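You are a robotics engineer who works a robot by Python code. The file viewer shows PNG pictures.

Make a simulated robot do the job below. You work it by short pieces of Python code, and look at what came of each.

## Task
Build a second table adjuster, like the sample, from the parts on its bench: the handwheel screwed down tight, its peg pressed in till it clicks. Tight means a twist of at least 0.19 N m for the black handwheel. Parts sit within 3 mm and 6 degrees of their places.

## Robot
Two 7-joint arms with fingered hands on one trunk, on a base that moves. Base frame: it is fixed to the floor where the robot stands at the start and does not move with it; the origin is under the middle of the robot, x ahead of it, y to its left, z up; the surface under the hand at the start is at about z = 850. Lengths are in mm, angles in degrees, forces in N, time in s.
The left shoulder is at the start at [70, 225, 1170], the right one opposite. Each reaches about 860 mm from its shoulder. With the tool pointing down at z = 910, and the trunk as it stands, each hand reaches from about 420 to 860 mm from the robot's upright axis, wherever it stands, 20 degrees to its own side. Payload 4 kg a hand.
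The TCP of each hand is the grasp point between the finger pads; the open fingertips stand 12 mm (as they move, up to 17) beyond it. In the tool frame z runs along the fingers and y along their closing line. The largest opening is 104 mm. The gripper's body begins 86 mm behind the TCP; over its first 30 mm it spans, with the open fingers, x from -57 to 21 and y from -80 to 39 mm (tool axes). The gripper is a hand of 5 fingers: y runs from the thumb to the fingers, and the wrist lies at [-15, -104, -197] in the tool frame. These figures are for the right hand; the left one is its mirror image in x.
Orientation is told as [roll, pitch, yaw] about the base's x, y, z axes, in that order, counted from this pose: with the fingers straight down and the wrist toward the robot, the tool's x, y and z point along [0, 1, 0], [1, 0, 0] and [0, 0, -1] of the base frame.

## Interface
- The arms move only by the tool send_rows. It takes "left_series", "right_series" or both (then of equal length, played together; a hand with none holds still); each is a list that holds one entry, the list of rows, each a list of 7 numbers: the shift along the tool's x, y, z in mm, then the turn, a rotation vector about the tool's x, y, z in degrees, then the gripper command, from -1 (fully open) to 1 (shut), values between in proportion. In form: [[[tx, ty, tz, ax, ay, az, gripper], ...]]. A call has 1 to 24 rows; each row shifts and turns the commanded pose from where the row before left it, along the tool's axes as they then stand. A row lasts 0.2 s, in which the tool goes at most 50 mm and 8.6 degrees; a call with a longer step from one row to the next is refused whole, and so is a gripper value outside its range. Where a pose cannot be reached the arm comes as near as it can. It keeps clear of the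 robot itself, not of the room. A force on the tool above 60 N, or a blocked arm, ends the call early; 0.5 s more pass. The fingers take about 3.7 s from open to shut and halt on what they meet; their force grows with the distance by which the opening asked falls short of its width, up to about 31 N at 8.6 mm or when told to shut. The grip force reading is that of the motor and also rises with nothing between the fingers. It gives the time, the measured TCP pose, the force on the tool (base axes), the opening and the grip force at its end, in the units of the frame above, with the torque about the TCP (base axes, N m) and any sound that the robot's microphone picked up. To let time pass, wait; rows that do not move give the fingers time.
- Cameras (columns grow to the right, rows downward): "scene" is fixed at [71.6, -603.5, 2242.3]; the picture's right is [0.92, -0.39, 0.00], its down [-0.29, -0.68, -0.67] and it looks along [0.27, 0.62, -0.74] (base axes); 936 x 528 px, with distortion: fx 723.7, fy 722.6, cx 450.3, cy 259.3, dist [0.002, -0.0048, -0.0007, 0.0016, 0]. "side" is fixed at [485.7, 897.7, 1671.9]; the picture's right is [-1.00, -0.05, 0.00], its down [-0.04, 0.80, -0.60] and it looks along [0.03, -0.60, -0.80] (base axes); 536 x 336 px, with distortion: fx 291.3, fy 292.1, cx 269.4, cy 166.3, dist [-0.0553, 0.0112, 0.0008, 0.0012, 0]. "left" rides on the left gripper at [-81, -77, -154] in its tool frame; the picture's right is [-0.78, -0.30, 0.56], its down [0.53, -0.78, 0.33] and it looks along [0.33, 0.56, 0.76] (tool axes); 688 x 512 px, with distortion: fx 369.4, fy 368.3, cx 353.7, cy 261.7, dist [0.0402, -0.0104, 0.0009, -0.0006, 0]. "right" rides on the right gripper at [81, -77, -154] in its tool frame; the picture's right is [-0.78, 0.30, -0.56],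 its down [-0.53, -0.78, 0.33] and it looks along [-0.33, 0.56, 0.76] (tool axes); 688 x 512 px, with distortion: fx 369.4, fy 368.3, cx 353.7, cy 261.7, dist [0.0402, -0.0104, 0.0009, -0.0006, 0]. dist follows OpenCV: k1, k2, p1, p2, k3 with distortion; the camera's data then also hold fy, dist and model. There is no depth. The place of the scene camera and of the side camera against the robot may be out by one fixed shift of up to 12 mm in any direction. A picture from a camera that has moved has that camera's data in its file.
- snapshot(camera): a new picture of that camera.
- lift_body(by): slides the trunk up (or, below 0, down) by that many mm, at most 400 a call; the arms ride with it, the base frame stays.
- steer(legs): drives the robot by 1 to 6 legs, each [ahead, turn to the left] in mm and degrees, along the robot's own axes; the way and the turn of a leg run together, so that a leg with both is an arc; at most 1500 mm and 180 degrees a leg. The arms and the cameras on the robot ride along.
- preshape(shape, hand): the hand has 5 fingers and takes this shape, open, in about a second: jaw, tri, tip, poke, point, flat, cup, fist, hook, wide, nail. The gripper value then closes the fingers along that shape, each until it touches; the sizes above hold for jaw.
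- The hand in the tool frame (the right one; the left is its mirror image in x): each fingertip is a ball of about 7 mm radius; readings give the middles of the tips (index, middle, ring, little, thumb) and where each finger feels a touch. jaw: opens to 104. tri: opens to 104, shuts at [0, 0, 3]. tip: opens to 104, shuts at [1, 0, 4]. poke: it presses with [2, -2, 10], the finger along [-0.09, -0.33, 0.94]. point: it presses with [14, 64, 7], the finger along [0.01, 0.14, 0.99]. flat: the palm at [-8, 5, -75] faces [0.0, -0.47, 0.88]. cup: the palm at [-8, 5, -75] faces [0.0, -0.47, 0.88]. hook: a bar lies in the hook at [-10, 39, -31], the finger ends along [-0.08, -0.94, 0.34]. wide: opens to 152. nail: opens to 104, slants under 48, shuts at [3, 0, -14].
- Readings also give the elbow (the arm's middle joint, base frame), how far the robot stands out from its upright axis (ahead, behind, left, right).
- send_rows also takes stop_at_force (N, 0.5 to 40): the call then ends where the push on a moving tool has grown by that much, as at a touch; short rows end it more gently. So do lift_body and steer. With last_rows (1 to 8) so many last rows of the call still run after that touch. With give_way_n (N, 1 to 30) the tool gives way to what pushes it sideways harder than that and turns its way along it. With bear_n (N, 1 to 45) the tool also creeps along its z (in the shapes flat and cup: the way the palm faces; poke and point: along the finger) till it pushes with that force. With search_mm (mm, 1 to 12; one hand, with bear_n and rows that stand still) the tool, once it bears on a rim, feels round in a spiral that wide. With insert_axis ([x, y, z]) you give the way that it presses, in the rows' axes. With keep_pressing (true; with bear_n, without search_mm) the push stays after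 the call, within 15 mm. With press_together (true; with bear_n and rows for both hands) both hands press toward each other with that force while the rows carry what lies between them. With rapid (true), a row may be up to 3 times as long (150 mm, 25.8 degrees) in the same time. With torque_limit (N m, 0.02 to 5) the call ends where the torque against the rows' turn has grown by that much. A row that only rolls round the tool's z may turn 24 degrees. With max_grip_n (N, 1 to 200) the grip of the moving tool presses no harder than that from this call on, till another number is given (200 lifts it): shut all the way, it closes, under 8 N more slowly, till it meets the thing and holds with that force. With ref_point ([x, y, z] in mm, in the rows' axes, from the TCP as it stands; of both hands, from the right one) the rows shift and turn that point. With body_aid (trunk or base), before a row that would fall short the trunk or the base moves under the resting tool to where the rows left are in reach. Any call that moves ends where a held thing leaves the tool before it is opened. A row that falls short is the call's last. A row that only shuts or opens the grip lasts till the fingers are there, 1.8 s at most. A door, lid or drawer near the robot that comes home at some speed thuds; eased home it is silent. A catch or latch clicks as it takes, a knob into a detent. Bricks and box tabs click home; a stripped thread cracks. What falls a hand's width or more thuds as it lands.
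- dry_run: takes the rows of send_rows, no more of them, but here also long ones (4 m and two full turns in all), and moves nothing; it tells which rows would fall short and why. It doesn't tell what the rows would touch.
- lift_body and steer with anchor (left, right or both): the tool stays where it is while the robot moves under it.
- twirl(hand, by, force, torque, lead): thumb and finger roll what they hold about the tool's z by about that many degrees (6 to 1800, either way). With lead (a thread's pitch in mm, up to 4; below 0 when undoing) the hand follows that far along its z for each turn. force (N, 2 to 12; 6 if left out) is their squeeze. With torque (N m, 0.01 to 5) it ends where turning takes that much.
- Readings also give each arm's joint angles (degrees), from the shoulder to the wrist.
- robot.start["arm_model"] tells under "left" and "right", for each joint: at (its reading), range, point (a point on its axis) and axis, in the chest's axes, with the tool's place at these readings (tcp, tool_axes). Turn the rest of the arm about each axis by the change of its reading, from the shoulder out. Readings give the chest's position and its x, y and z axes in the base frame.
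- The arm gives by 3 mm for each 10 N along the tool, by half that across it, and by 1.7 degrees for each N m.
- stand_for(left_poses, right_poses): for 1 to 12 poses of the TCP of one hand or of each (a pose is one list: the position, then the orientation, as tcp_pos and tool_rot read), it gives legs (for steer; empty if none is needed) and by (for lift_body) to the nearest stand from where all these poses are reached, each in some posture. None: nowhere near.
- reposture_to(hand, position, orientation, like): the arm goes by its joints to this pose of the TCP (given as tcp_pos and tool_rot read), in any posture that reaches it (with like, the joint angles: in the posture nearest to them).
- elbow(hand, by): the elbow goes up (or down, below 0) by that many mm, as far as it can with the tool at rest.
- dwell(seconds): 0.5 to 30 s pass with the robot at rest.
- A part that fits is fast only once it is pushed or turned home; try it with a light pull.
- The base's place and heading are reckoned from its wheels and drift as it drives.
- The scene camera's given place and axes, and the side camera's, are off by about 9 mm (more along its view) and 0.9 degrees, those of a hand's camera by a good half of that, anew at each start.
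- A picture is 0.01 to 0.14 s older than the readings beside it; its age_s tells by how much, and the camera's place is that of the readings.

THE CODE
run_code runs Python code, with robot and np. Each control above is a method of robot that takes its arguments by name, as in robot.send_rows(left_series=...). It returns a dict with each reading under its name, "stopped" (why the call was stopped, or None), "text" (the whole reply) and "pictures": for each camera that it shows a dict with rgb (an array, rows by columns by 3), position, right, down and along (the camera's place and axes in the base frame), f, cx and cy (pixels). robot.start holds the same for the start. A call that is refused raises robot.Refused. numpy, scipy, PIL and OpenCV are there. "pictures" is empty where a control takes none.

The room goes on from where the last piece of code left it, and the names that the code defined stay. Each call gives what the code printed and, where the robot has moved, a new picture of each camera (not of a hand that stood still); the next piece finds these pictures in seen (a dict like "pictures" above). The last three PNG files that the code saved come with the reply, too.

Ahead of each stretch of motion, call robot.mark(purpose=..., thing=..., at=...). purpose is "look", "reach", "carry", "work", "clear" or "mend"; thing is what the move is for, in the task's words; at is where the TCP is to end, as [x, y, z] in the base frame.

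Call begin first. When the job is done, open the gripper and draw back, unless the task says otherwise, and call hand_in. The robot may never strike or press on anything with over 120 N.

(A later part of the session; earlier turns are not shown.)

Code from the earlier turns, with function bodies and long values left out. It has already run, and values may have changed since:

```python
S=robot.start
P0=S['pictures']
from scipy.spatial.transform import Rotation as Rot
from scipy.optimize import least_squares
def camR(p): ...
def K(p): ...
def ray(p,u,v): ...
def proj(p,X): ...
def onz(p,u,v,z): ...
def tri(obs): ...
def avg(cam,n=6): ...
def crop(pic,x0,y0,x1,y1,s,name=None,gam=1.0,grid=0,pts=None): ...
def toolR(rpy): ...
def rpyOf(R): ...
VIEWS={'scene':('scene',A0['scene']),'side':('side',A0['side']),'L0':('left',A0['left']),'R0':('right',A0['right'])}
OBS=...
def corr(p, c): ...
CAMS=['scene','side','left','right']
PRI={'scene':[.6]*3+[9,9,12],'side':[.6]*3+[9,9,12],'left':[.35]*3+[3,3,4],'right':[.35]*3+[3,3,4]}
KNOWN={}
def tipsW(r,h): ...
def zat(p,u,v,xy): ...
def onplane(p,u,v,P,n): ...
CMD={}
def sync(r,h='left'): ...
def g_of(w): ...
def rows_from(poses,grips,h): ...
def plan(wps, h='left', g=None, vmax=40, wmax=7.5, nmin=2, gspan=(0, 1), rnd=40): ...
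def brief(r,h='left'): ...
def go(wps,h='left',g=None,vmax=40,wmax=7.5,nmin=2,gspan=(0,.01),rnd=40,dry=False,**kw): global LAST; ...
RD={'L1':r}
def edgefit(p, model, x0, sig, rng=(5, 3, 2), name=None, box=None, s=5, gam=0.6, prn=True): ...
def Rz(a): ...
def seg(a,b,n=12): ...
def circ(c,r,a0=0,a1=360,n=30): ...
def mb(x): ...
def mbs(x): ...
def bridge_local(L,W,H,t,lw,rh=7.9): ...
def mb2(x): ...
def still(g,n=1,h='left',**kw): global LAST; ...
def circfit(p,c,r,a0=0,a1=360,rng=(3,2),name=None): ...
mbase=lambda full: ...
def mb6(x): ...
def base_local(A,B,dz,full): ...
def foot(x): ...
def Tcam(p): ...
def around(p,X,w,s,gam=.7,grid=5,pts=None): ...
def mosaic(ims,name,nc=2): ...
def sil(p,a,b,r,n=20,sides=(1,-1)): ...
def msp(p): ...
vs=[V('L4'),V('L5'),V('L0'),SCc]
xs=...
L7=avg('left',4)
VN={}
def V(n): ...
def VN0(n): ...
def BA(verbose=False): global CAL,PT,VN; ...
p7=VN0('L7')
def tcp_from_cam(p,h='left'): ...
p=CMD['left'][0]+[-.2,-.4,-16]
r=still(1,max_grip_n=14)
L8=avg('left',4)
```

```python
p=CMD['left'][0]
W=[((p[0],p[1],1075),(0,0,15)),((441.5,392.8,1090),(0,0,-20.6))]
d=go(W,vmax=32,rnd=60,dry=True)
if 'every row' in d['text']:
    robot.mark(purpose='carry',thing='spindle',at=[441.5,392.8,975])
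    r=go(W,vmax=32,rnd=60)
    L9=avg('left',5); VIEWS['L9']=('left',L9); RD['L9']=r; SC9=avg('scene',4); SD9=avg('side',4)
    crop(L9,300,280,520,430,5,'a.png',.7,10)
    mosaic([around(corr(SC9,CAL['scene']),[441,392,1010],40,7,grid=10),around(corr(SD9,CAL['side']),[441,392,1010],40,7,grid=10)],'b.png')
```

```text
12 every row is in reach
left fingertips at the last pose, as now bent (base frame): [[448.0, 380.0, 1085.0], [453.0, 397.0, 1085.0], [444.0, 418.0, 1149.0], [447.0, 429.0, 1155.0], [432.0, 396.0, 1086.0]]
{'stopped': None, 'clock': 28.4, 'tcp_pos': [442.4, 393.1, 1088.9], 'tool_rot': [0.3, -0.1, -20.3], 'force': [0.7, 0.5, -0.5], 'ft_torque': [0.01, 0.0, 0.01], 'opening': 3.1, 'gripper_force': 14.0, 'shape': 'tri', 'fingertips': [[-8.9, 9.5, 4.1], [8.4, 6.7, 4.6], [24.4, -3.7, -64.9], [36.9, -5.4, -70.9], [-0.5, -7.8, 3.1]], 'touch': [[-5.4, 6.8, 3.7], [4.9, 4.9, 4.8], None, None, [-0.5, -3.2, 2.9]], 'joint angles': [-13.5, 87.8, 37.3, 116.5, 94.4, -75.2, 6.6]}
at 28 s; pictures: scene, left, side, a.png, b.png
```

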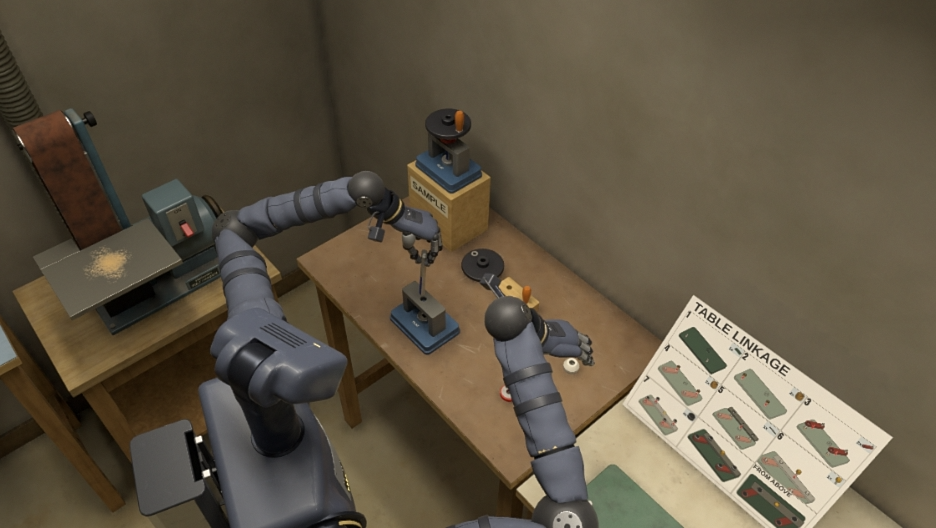

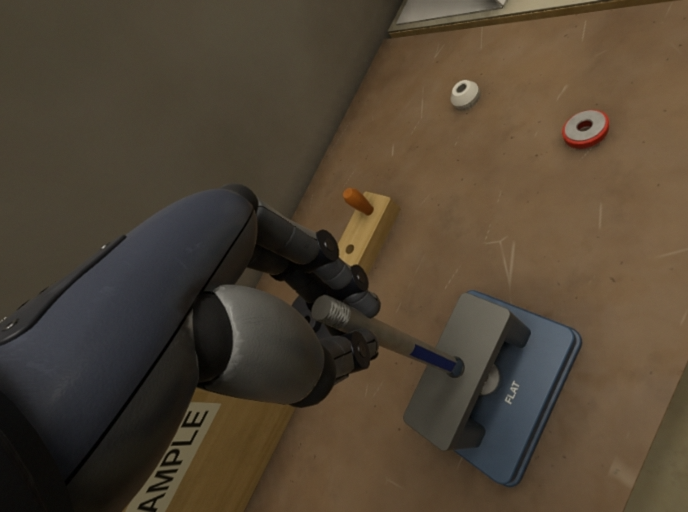

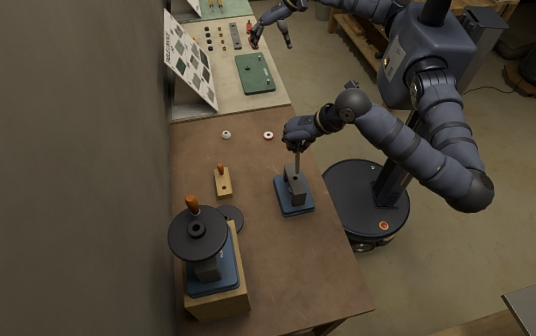

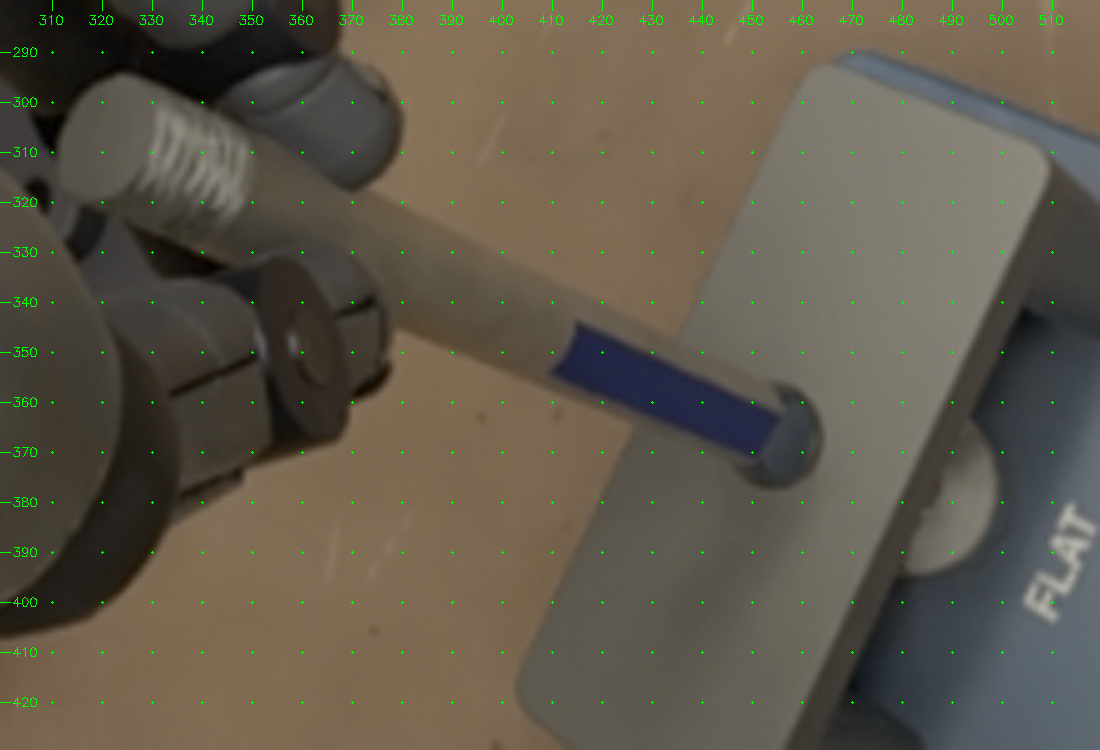

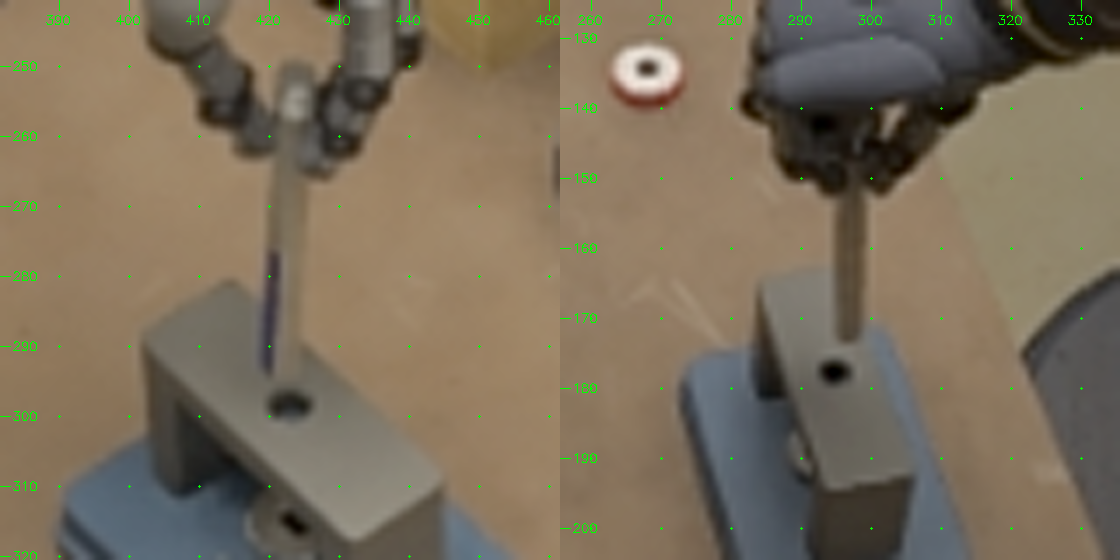

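```python
mosaic([around(VN0('L9'),PT['collar'],28,9,pts=[PT['collar']]),around(VN0('L9'),PT['bear'],28,9,pts=[PT['bear']])],'b.png')
OBS['bh']={'L9':(455.0,366.5,.5),'scene':(422.8,298.4),'side':(294.7,177.6)}
OBS['bear']['L9']=circfit(VN0('L9'),PT['bear'],6.9,rng=(3,2)); OBS['collar']['L9']=circfit(VN0('L9'),PT['collar'],6.9,rng=(2.5,1.5))
BA(True); print({k:PT[k].round(1) for k in ['sock','bh','peg','hub','collar','bear']},VN['L9'])
def msp2(p,flat=True,t0=.03,t1=.7,top=True):
    def m(x):
        B=x[:3];T=x[3:6];r,ph,al,lf=x[6:]; P=lambda t:B+(T-B)*t
        e=lambda a:r*np.array([np.cos(np.radians(a)),np.sin(np.radians(a)),0])
        az=np.degrees(np.arctan2(*(p['position']-B)[[1,0]]))
        cs=sil(p,P(t0),P(t1),r)
        if top: cs+=[circ(T,r,az+80,az+280,n=14)]
        if flat: cs+=[seg(P(.02)+e(ph-al),P(lf-.02)+e(ph-al),20),seg(P(.02)+e(ph+al),P(lf-.02)+e(ph+al),20)]+[seg(P(t)+.75*e(ph-al)+.25*e(ph+al),P(t)+.25*e(ph-al)+.75*e(ph+al),4) for t in(0,lf)]
        else: cs+=[circ(B,r,az-40,az+40,n=4)]
        return cs
    return m
p9=V('L9'); sc=corr(SC9,CAL['scene']); sd=corr(SD9,CAL['side'])
B=tri([(p9,449.5,364.5),(sc,421.5,293.5),(sd,296.8,172)]); T=tri([(p9,321.5,307.5),(sc,423.8,251.3)]); print(B,T)
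its=[(p9,msp2(p9)),(sc,msp2(sc,False)),(sd,msp2(sd,False,top=False))]
x9=edgefit(its,None,[*B[0],*T[0],6.3,196,35,.44],[3]*6+[.3,20,10,.1],rng=(2.5,2,1.5),name='a.png')
mosaic([around(p,[441,392,1030],30,9,grid=0,pts=np.vstack(m(x9))) for p,m in its[1:]],'c.png')
print(np.linalg.norm(x9[3:6]-x9[:3]),tcp_from_cam(L9)[0])
```

```text
fit [537.71 136.42   6.15] med res px 0.09
fit [700.51 143.38   5.99] med res px 0.1
scene {'lb4': [0.3, -0.8], 'box': [-0.7, 0.7]}
side {}
L0 {}
R0 {}
L1 {}
L2 {}
L4 {}
L7 {}
L9 {}
{'scene': array([-0.28, -0.17, -0.56,  5.88,  3.33, -4.79]), 'side': array([ -0.13,   0.14,   0.38,  -6.9 ,  -0.61, -13.21]), 'left': array([0.08, 0.42, 0.32, 1.46, 1.15, 2.85]), 'right': array([ 0.29,  0.24, -0.16,  0.68,  2.49, -9.35])}
{'sock': array([441.5, 392.5, 887.2]), 'bh': array([440.9, 392.1, 948.6]), 'peg': array([685.7, 339.7, 927. ]), 'hub': array([648.4, 503.3, 878.9]), 'collar': array([701.6, 142.9, 870.2]), 'bear': array([538.2, 136.7, 863.4])} [-0.02  0.02 -0.02 -0.21  0.02 -0.02]
(array([436.64, 389.16, 972.67]), [0.6, 0.4, 0.3]) (array([ 447.23,  388.61, 1110.32]), [0.7, 0.7])
fit [ 437.08  389.62  975.85  446.92  388.65 1111.43    6.19  193.18   35.52    0.43] med res px 0.1
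135.9356400154721 [ 442.68  391.16 1087.11]
at 28 s; pictures: b.png, a.png, c.png
```

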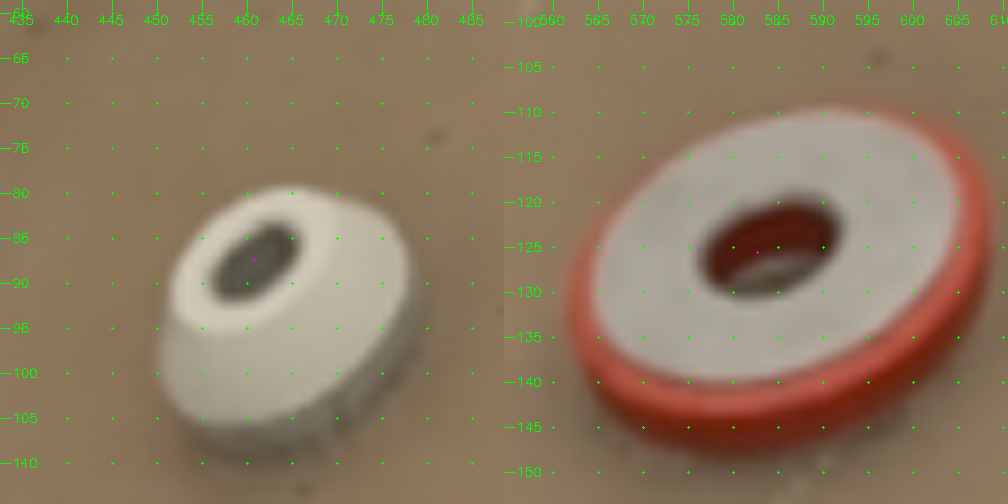

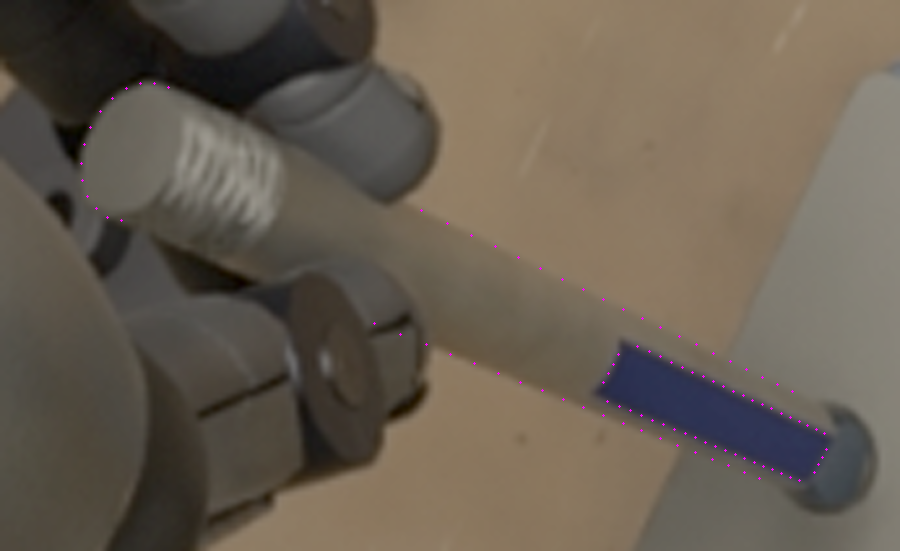

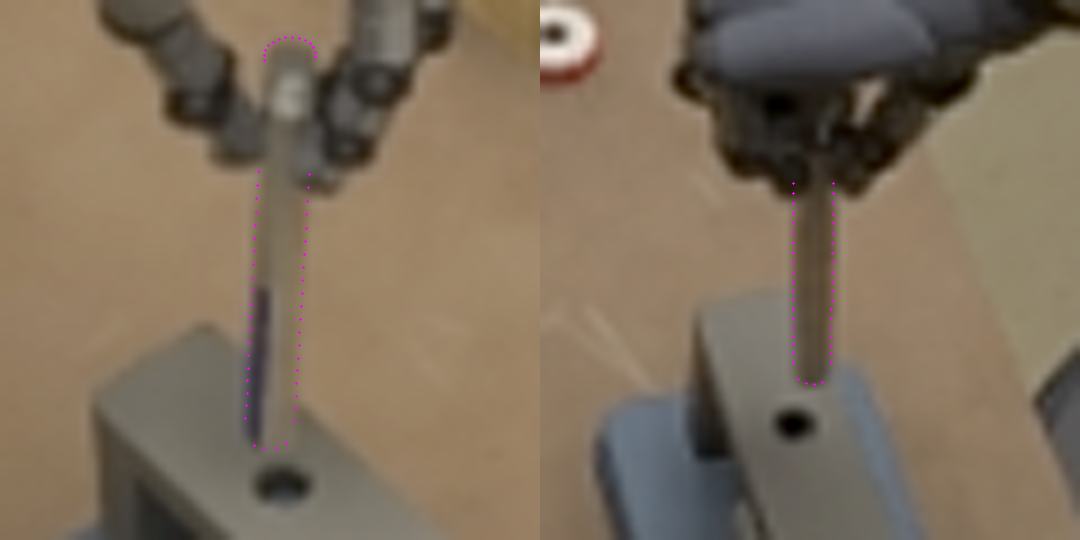

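```python
def upright(ax):
    ax=np.array(ax,float)/np.linalg.norm(ax); c=np.cross(ax,[0,0,1]); s=np.linalg.norm(c)
    return Rot.from_rotvec(c/max(s,1e-9)*np.arcsin(s)).as_matrix()
def target_for(Bnow,Q,Bgoal,h='left'):
    p,R=CMD[h]; return np.array(Bgoal)+Q@(p-Bnow),rpyOf(Q@R)
Q=Rz(196.4-x9[7])@upright(x9[3:6]-x9[:3])
t=target_for(x9[:3],Q,[441.0,392.2,954]); print(t)
r=go([t],vmax=12,wmax=2.5)
def spin_look(nm,x0,sig=None,t0=.03):
    global its
    L=avg('left',4); VIEWS[nm]=('left',L); RD[nm]=LAST; sc=corr(avg('scene',4),CAL['scene']); sd=corr(avg('side',4),CAL['side']); p=V(nm)
    its=[(p,msp2(p)),(sc,msp2(sc,False)),(sd,msp2(sd,False,top=False))]
    x=edgefit(its,None,x0,[2]*6+[.1,10,2,.02],rng=(3,2,1.5))
    hole=circ(PT['bh'],7.5)
    mosaic([around(q,PT['bh']+[0,0,15],w,500/(2*w),grid=0,pts=np.vstack(m(x)+[hole])) for (q,m),w in zip(its,[50,20,20])],'a.png')
    return x
x10=spin_look('L10',[441,392.2,954,441,392.2,1090,6.19,196.4,35.5,.43])
```

```text
(array([ 436.93,  395.97, 1068.14]), array([  1.08,  -4.03, -17.42]))
{'stopped': None, 'clock': 29.5, 'tcp_pos': [438.4, 394.4, 1067.8], 'tool_rot': [1.0, -3.8, -17.4], 'force': [0.5, 0.0, -1.3], 'ft_torque': [0.04, -0.02, -0.01], 'opening': 3.1, 'gripper_force': 13.8, 'shape': 'tri', 'fingertips': [[-8.9, 9.5, 4.1], [8.4, 6.7, 4.6], [24.4, -3.7, -64.9], [36.9, -5.4, -70.9], [-0.5, -7.8, 3.1]], 'touch': [[-6.0, 6.9, 3.7], [4.9, 4.9, 5.0], None, None, [0.5, -2.2, 3.4]], 'joint angles': [-13.9, 79.5, 38.6, 121.5, 86.2, -76.0, 9.0]}
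fit [ 439.02  391.93  953.69  440.73  391.91 1090.18    6.19  196.3    35.32    0.43] med res px 0.1
at 30 s; pictures: scene, left, side, a.png
```

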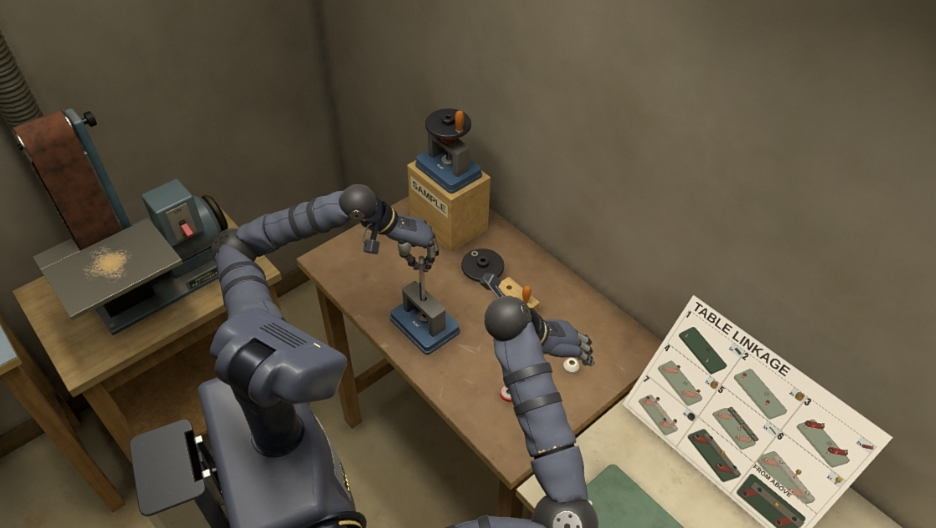

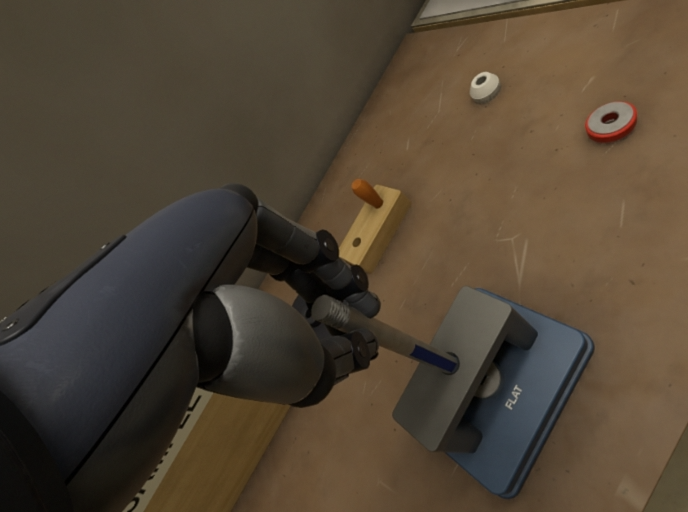

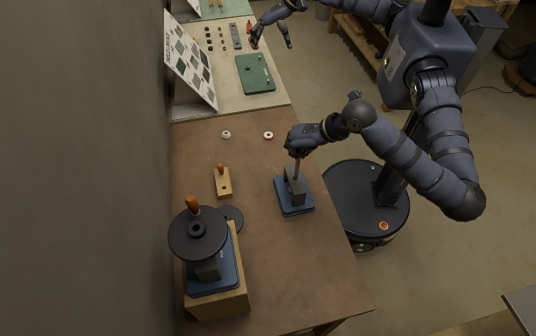

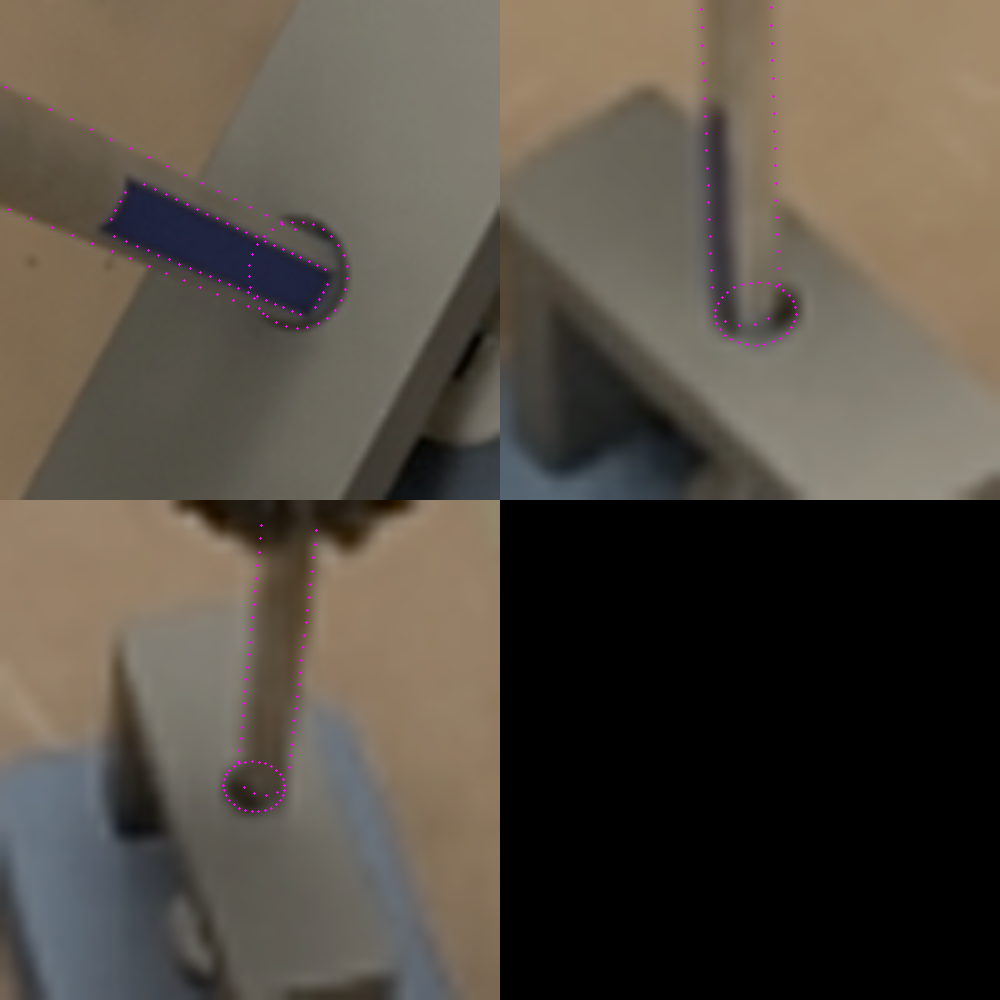

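```python
Q=upright(x10[3:6]-x10[:3])
t1=target_for(x10[:3],Q,[441.0,392.0,951]); t2=target_for(x10[:3],Q,[441.2,392.2,856])
r=go([t1,t2],vmax=5,wmax=1,rnd=2,stop_at_force=4)
print(r['text'][:300])
L11=avg('left',4); SC11=avg('scene',4); SD11=avg('side',4)
mosaic([around(corr(q,CAL[c]),[441,392,935],w,500/(2*w),grid=0) for q,c,w in [(L11,'left',100),(SC11,'scene',40),(SD11,'side',40)]],'a.png')
```

```text
{'stopped': "stopped in row 22 (left hand): the force on the tool changed by as much as was asked; the commanded pose now lies on the row's line, as far along as the tool got", 'clock': 34.6, 'tcp_pos': [438.2, 395.5, 973.5], 'tool_rot': [1.5, -4.9, -17.4], 'force': [0.5, -0.1, 0.3], 'ft_torque': [0.0, -0.01, 0.02], 'opening': 3.5, 'gripper_force': 14.0, 'shape': 'tri', 'fingertips': [[-10.1, 9.3, 4.0], [9.1, 6.1, 2.7], [24.4, -3.7, -64.9], [36.9, -5.4, -70.9], [-1.4, -9.5, 3.6]], 'touch': [[-7.1, 6.3, 4.3], [5.1, 3.5, 4.2], None, None, [-0.8, -3.7, 2.7]], 'joint angles': [-21.2, 69.3, 32.9, 124.2, 74.0, -67.4, 5.1]}
clock: 34.6
left_tcp_pos: [438.2, 395.5, 973.5]
left_tool_rot: [1.5, -4.9, -17.4]
left_force: [0.5, -0.1, 0.3]
left_ft_torque: [0.0, -0.01, 0.02]
left_opening: 3.5
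left_gripper_force: 14.0
left_shape: tri
left_fingertips: [[-10.1, 9.3, 4.0], [9.1, 6.1, 2.7], [24.4, -3.7, -64.9], [36.9, -5.4, -70.9],
at 35 s; pictures: scene, left, side, a.png
```

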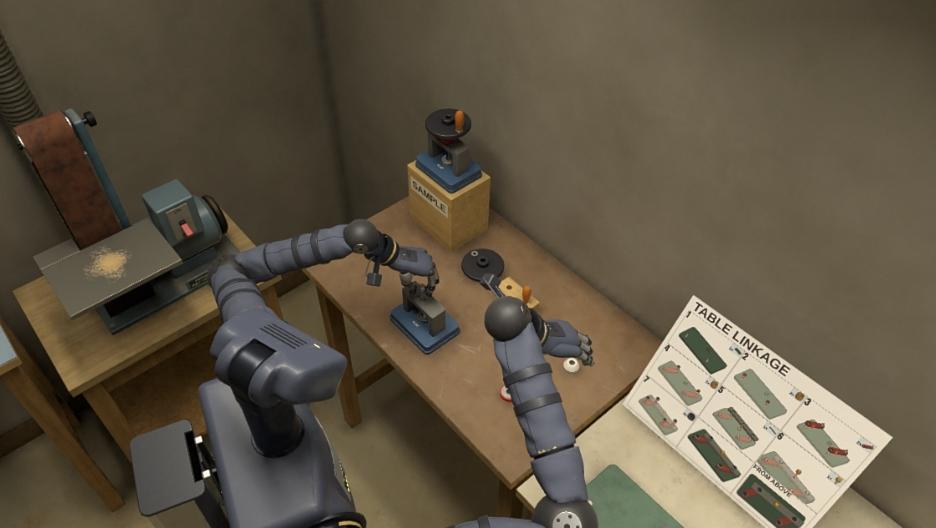

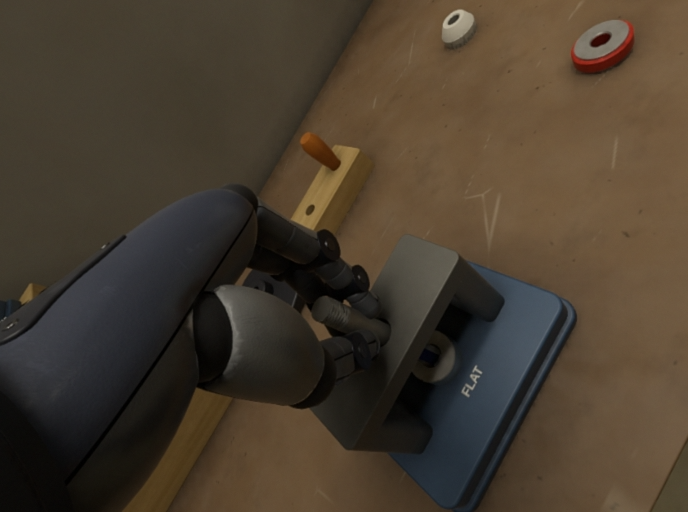

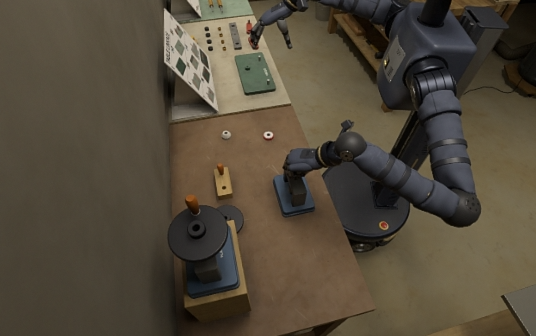

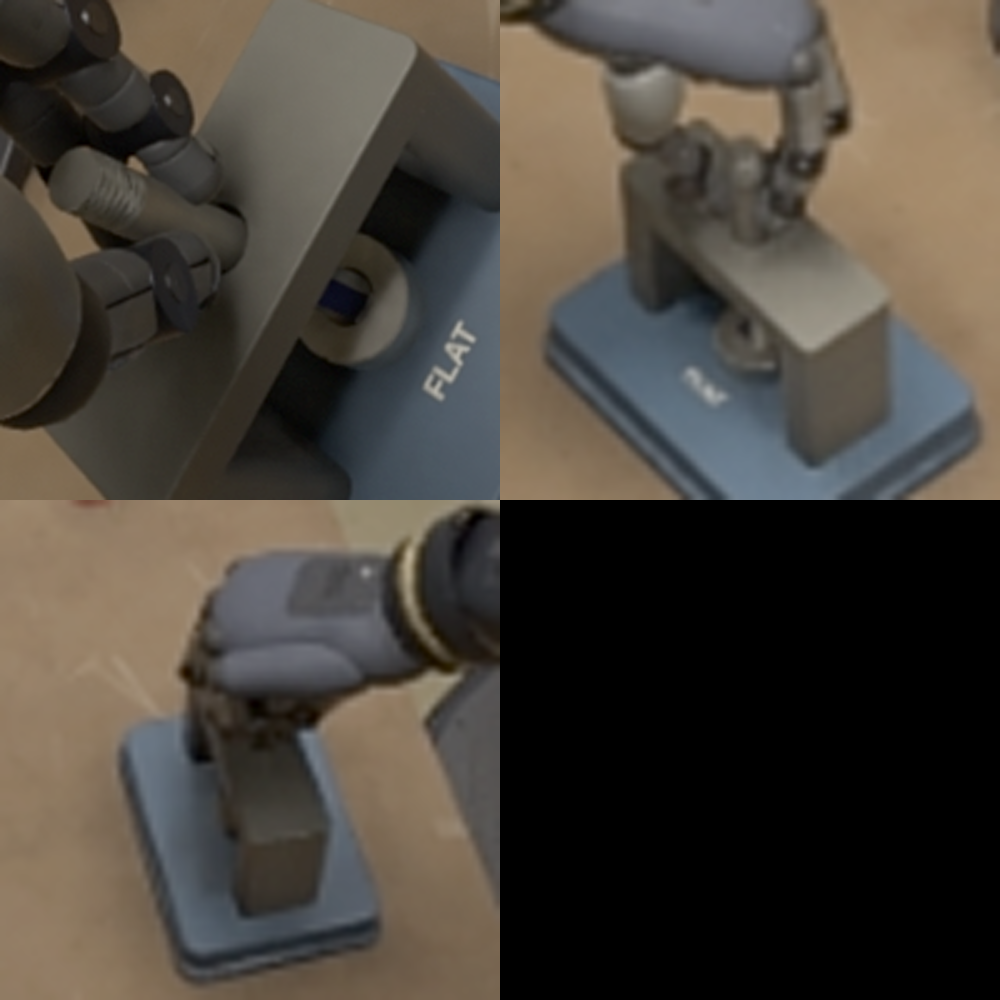

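```python
VIEWS['L11']=('left',L11); RD['L11']=r
robot.mark(purpose='work',thing='spindle',at=[438.2,395.5,972])
r=still(1,4,bear_n=7)
OBS['bear']['L11']=circfit(VN0('L11'),PT['bear'],6.3,rng=(3,2)); OBS['collar']['L11']=circfit(VN0('L11'),PT['collar'],6.3,rng=(2.5,1.5))
BA(); print({k:PT[k].round(1) for k in ['sock','bh','peg','hub','collar','bear']},VN['L11'])
p=V('L11'); c=PT['collar']; b=PT['bear']
mosaic([around(p,c-[0,0,10],28,9,pts=np.vstack([circ(c,11),circ(c-[0,0,10],18.5),circ(c-[0,0,21],18.5)])),around(p,b-[0,0,7],42,6,pts=np.vstack([circ(b,18),circ(b-[0,0,2],20.5),circ(b-[0,0,12],20.5)]))],'b.png')
```

```text
{'stopped': None, 'clock': 35.7, 'tcp_pos': [438.5, 395.1, 973.0], 'tool_rot': [1.5, -5.0, -17.4], 'force': [0.4, 0.8, 5.5], 'mean force': [0.2, 0.04, 4.02], 'ft_torque': [-0.02, 0.02, -0.02], 'opening': 3.4, 'gripper_force': 14.1, 'shape': 'tri', 'fingertips': [[-9.0, 9.2, 3.8], [9.1, 6.1, 2.7], [24.4, -3.7, -64.9], [36.9, -5.4, -70.9], [-1.4, -9.5, 3.6]], 'touch': [[-5.7, 6.4, 4.4], [5.0, 3.2, 5.9], None, None, [-1.0, -3.6, 2.7]], 'joint angles': [-21.2, 69.2, 32.7, 124.2, 73.8, -67.1, 5.0]}
fit [536.91 136.75   5.85] med res px 0.21
fit [700.93 142.59   5.87] med res px 0.11
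{'scene': array([-0.27, -0.16, -0.56,  6.04,  3.32, -4.85]), 'side': array([ -0.12,   0.14,   0.39,  -6.9 ,  -0.44, -13.12]), 'left': array([0.11, 0.41, 0.32, 1.4 , 1.18, 3.09]), 'right': array([ 0.27,  0.25, -0.13,  0.87,  2.75, -9.46])}
{'sock': array([441.4, 392.6, 886.9]), 'bh': array([440.8, 392.2, 948.2]), 'peg': array([685.7, 339.8, 926.6]), 'hub': array([648.3, 503.4, 878.5]), 'collar': array([701.6, 143. , 869.7]), 'bear': array([538.1, 136.6, 862.5])} [ 0.01  0.03  0.02 -0.18 -0.06  0.15]
at 36 s; pictures: scene, side, b.png
```

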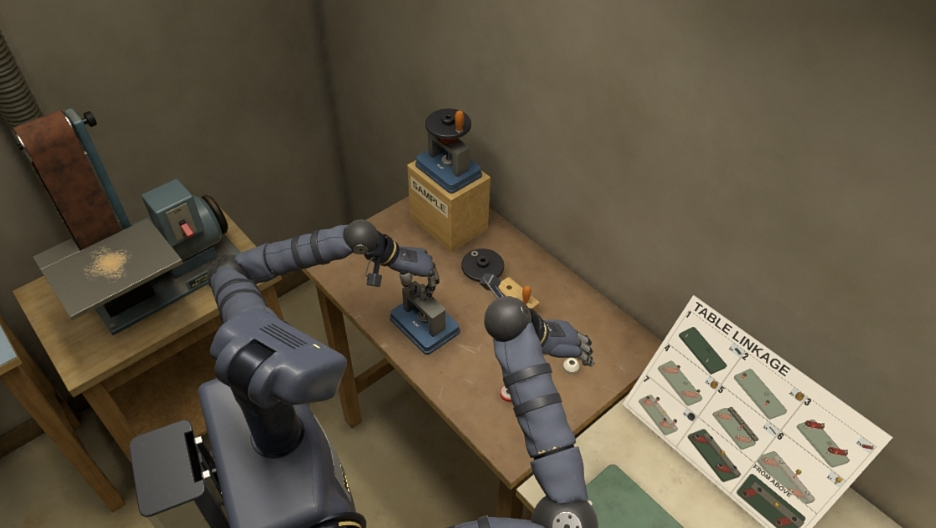

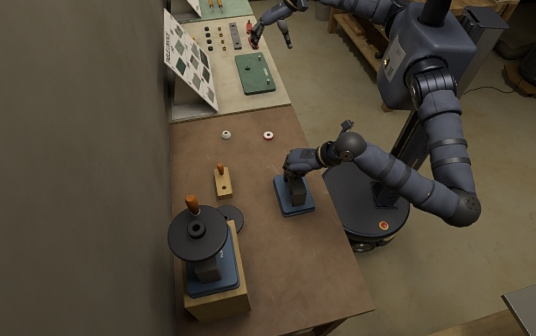

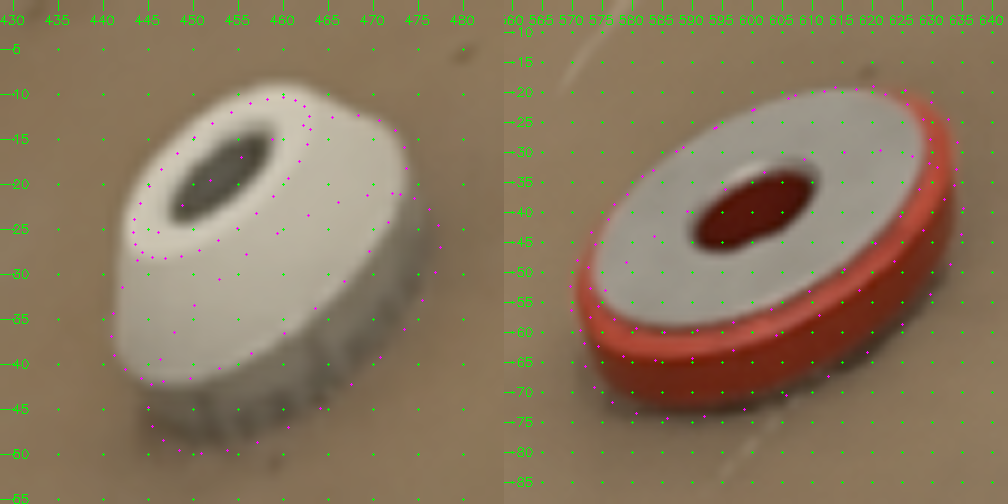

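```python
p=V('L0'); s=PT['shub']; print(s)
az=np.degrees(np.arctan2(*(p['position']-s)[[1,0]]))
for uv,rr in [((90,237),20),((81,232),20),((78.5,231),18),((62,224),18),((56,228),52),((46,220),52),((30,213),14),((14,210),14)]:
    xy=s[:2]+rr*np.array([np.cos(np.radians(az)),np.sin(np.radians(az))]); print(uv,rr,zat(p,*uv,xy)[2]-s[2])
zb=s[2]-66
pts=np.vstack([circ([s[0],s[1],zb+h],rr,az-90,az+90,20) for h,rr in[(1.5,20),(11.5,20),(13,18),(25,18),(34,11.5),(66,14)]])
a=crop(p,0,150,130,280,7,'a.png',.4,0,pts)
def mcol(p):
    def m(x):
        c=x[:3]; az=np.degrees(np.arctan2(*(p['position']-c)[[1,0]]))
        return [circ(c,x[3],n=30),circ(c-[0,0,x[5]],x[4],az-90,az+90),circ(c-[0,0,x[6]],x[4],az-80,az+80),circ(c,x[7],n=20)]
    return m
vs=[V(k) for k in('L11','L9','L0','R0')]
xc=edgefit([(p,mcol(p)) for p in vs],None,[*PT['collar'],11.5,18,10,20,6],[2,2,2,1,1,2,2,1],rng=(2,1.5),name='b.png')
```

```text
[ 634.94  689.25 1204.41]
(90, 237) 20 -62.49283074944128
(81, 232) 20 -53.68381081243615
(78.5, 231) 18 -51.97477773076753
(62, 224) 18 -37.45741537312938
(56, 228) 52 -26.873055066250572
(46, 220) 52 -18.03116202939418
(30, 213) 14 -13.257747639728905
(14, 210) 14 -2.490754273563425
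Traceback (most recent call last):
  File "code29", line 8, in <module>
    a=crop(p,0,150,130,280,7,'a.png',.4,0,pts)
  File "code3", line 40, in crop
    for u,v in pts:
        ^^^
ValueError: too many values to unpack (expected 2)
at 36 s; pictures: none, as the robot has not moved
```

```python
a=crop(p,0,150,130,280,7,'a.png',.4,0,proj(p,pts))
def mcol(p):
    def m(x):
        c=x[:3]; az=np.degrees(np.arctan2(*(p['position']-c)[[1,0]]))
        return [circ(c,x[3],n=30),circ(c-[0,0,x[5]],x[4],az-90,az+90),circ(c-[0,0,x[6]],x[4],az-80,az+80),circ(c,x[7],n=20)]
    return m
vs=[V(k) for k in('L11','L9','L0','R0')]
xc=edgefit([(p,mcol(p)) for p in vs],None,[*PT['collar'],11.5,18,10,20,6],[2,2,2,1,1,2,2,1],rng=(2,1.5),name='b.png')
```

```text
fit [701.63 143.09 870.43  11.87  18.01  11.75  21.5    6.21] med res px 0.16
at 36 s; pictures: a.png, b.png
```

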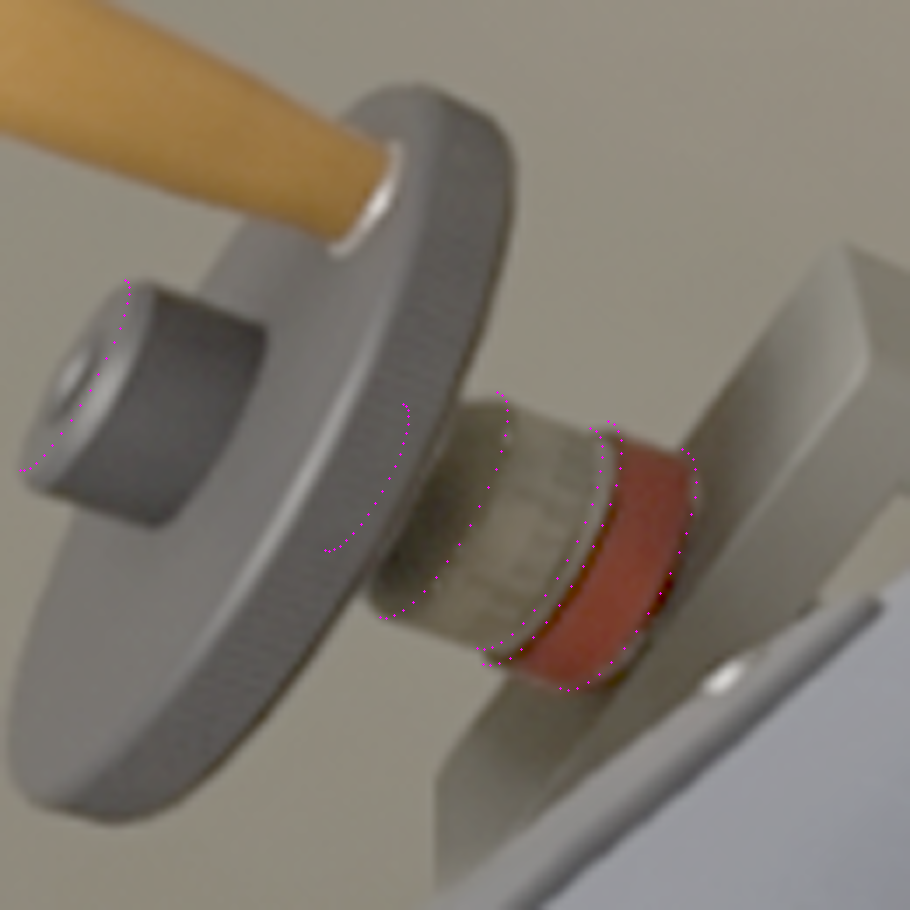

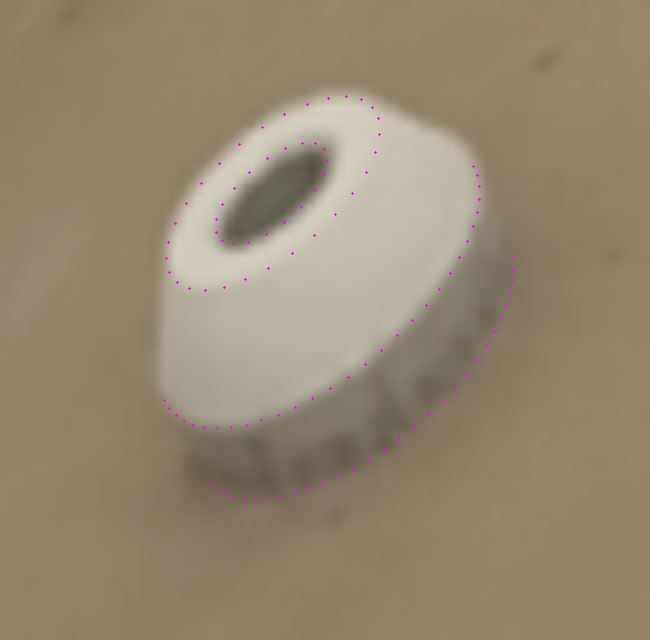

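```python
robot.mark(purpose='clear',thing='spindle',at=[439,395,1012])
r=still(g_of(40))
CMD['left']=(np.array([438.0,395.5,970.5]),CMD['left'][1])
W=[((439,394,1022),(0,-2,-18)),((500,240,995),(0,0,-20)),((538.1,136.6,925),(0,0,-20)),((538.1,136.6,880),(0,0,-20))]
d=go(W,g=g_of(64),vmax=38,dry=True)
if 'every row' in d['text']:
    robot.mark(purpose='reach',thing='red bearing',at=[538.1,136.6,861])
    r=go(W,g=g_of(64),vmax=38)
    L12=avg('left',4); VIEWS['L12']=('left',L12); RD['L12']=r; SC12=avg('scene',5); SD12=avg('side',5)
    b=PT['bear']; p=V('L12')
    mosaic([around(p,b,60,5,grid=10,pts=np.vstack([circ(b,17.3),circ(b,6.3),circ(b-[0,0,2],20),circ(b-[0,0,12],20)])),around(corr(SC12,CAL['scene']),[441,392,960],30,10),around(corr(SD12,CAL['side']),[441,392,960],30,10)],'a.png')
    print(tcp_from_cam(L12)[0])
```

```text
{'stopped': None, 'clock': 38.3, 'tcp_pos': [439.3, 395.1, 973.1], 'tool_rot': [1.5, -5.0, -17.4], 'force': [-0.8, -0.3, -0.2], 'mean force': [0.34, 0.16, -0.24], 'ft_torque': [0.0, -0.02, 0.0], 'opening': 39.6, 'gripper_force': 0.0, 'shape': 'tri', 'fingertips': [[-7.2, 27.1, 4.4], [9.4, 27.3, 3.9], [24.7, -6.0, -56.9], [36.0, -7.7, -63.3], [-0.3, -27.8, 3.0]], 'joint angles': [-21.1, 69.2, 32.8, 124.2, 73.9, -67.3, 5.0]}
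12 every row is in reach
left fingertips at the last pose, as now bent (base frame): [[561.0, 120.0, 874.0], [567.0, 136.0, 874.0], [541.0, 163.0, 935.0], [543.0, 174.0, 941.0], [512.0, 146.0, 875.0]]
{'stopped': None, 'clock': 41.2, 'tcp_pos': [538.9, 136.5, 877.6], 'tool_rot': [0.0, 0.4, -19.9], 'force': [0.0, 0.1, 0.0], 'ft_torque': [-0.01, -0.02, 0.0], 'opening': 63.5, 'gripper_force': 0.1, 'shape': 'tri', 'fingertips': [[-7.7, 39.5, 4.0], [9.0, 39.0, 3.7], [25.4, -7.3, -55.9], [35.4, -7.8, -61.8], [-0.8, -39.7, 2.5]], 'joint angles': [-66.6, 145.1, 41.6, 112.3, 48.2, -35.0, 83.7]}
[536.95 134.53 877.88]
at 41 s; pictures: scene, left, side, a.png
```

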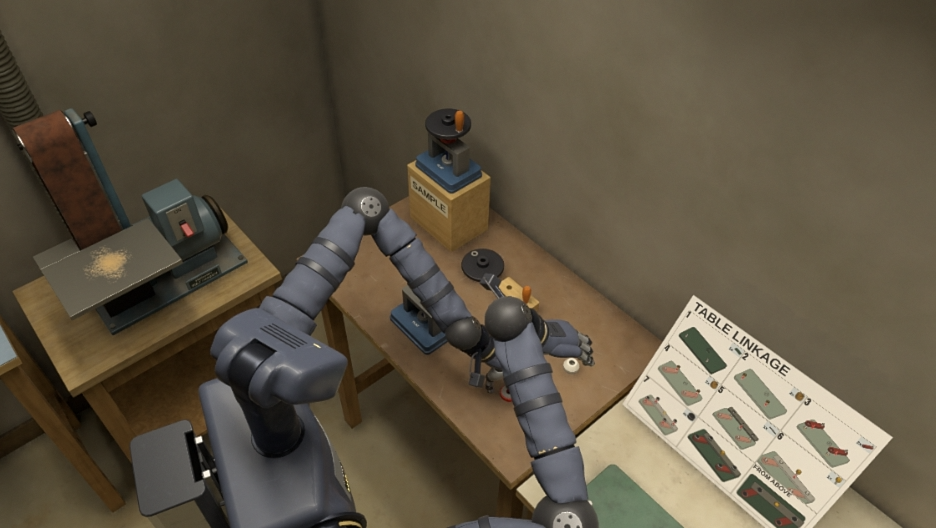

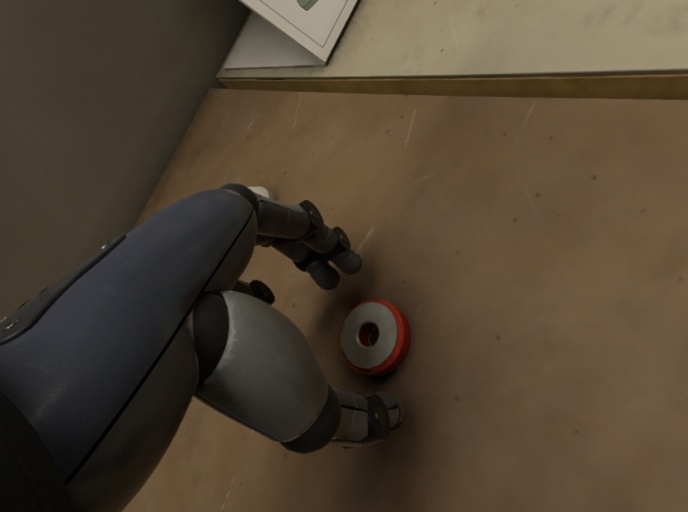

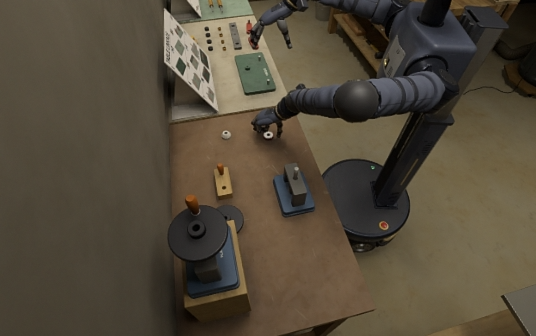

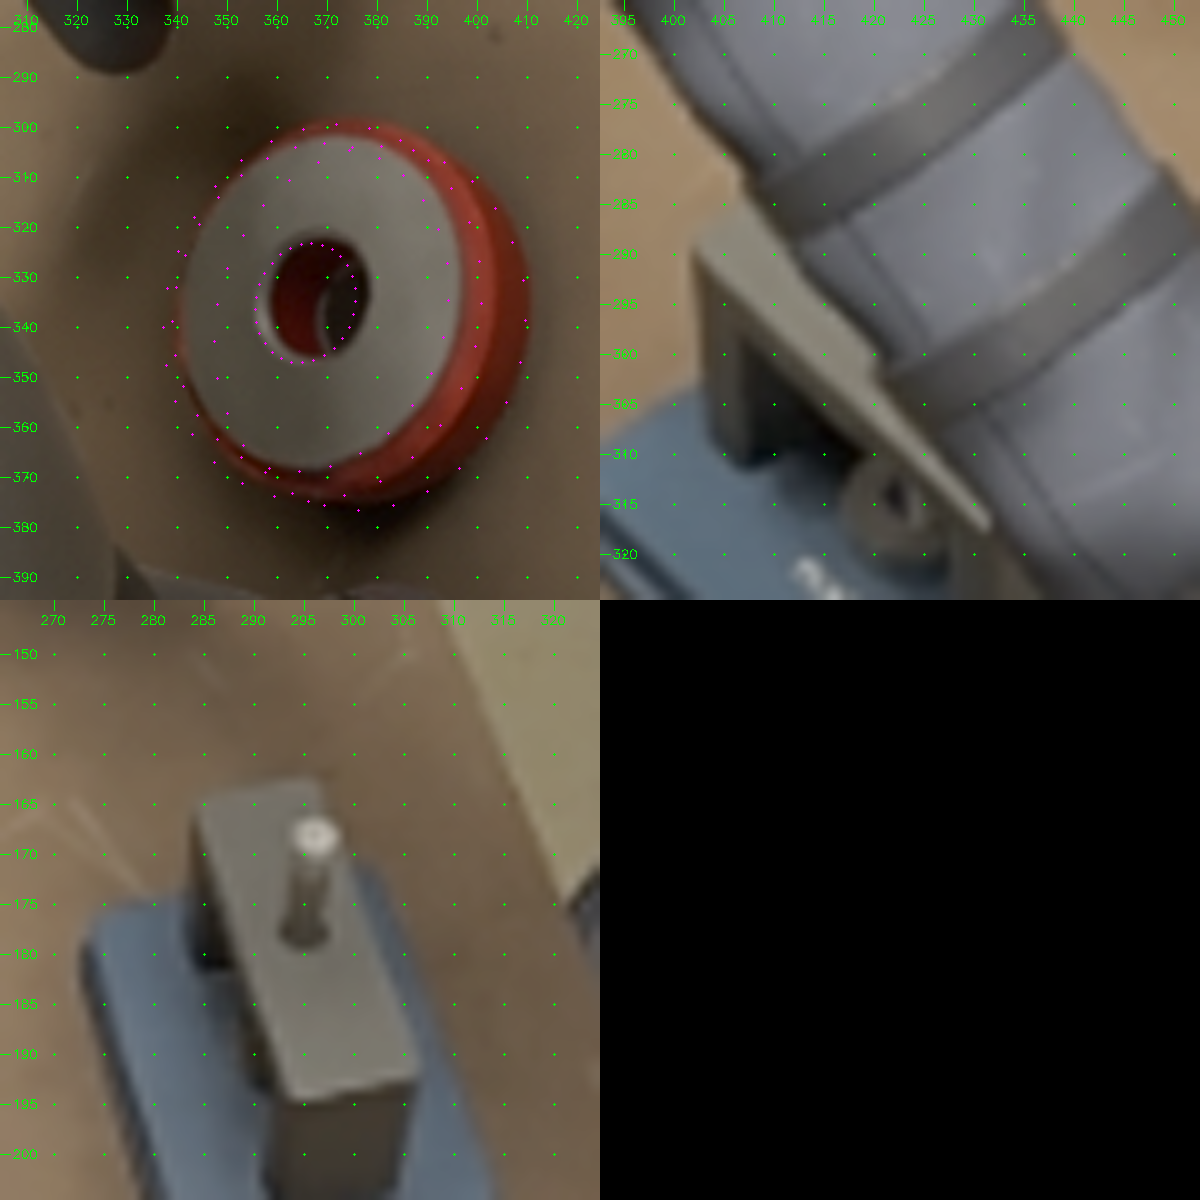

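```python
OBS['bear']['L12']=circfit(VN0('L12'),onz(VN0('L12'),369,335,862.5),17.3,-150,150,rng=(2.5,1.5))
BA(); print({k:PT[k].round(1) for k in ['sock','bh','peg','hub','collar','bear']},VN['L12'])
p=VN0('L12'); b=onz(p,*OBS['bear']['L12'],PT['bear'][2]); tc=tcp_from_cam(L12)[0]; d=b-tc; print(b,d)
print('spindle top',zat(corr(SD12,CAL['side']),296.2,168.1,PT['bh']))
t=CMD['left'][0]+[d[0],d[1],860.7-877.7]
dr=go([(t,(0,0,-20))],vmax=8,dry=True)
if 'every row' in dr['text']:
    r=go([(t,(0,0,-20))],g=g_of(52),vmax=5,stop_at_force=4)
    r=still(1,max_grip_n=10)
    L13=avg('left',4); VIEWS['L13']=('left',L13); RD['L13']=r
    crop(L13,290,260,420,400,7,'a.png',.6,10)
```

```text
fit [537.75 135.27  17.54] med res px 0.2
{'scene': array([-0.26, -0.17, -0.58,  5.84,  3.18, -6.53]), 'side': array([ -0.12,   0.13,   0.38,  -7.05,  -0.53, -13.65]), 'left': array([0.09, 0.38, 0.3 , 1.34, 1.23, 2.85]), 'right': array([ 0.24,  0.25, -0.1 ,  1.61,  3.2 , -9.45])}
{'sock': array([441.3, 392.5, 886.7]), 'bh': array([440.7, 392.1, 948.1]), 'peg': array([685.8, 339.5, 926.4]), 'hub': array([648.4, 503.3, 878.2]), 'collar': array([701.8, 142.4, 869.3]), 'bear': array([538.2, 135.8, 861.8])} [ 0.01  0.02 -0.   -0.19  0.1  -0.01]
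[538.1  135.47 861.79] [  1.15   0.94 -16.09]
spindle top [440.17 392.2  996.21]
5 left hand would fall short: row 4 (row 4: joint 1, 2 at its end (1 is at the shoulder); short by 5.0 mm and 0.0 degrees; another posture of the arm reaches the last pose; with body_aid the robot looks for a place from which the rows are in reach)
left fingertips at the last pose, as now bent (base frame): [[573.0, 117.0, 857.0], [579.0, 133.0, 857.0], [542.0, 164.0, 917.0], [545.0, 174.0, 923.0], [502.0, 151.0, 859.0]]
at 41 s; pictures: scene, side
```

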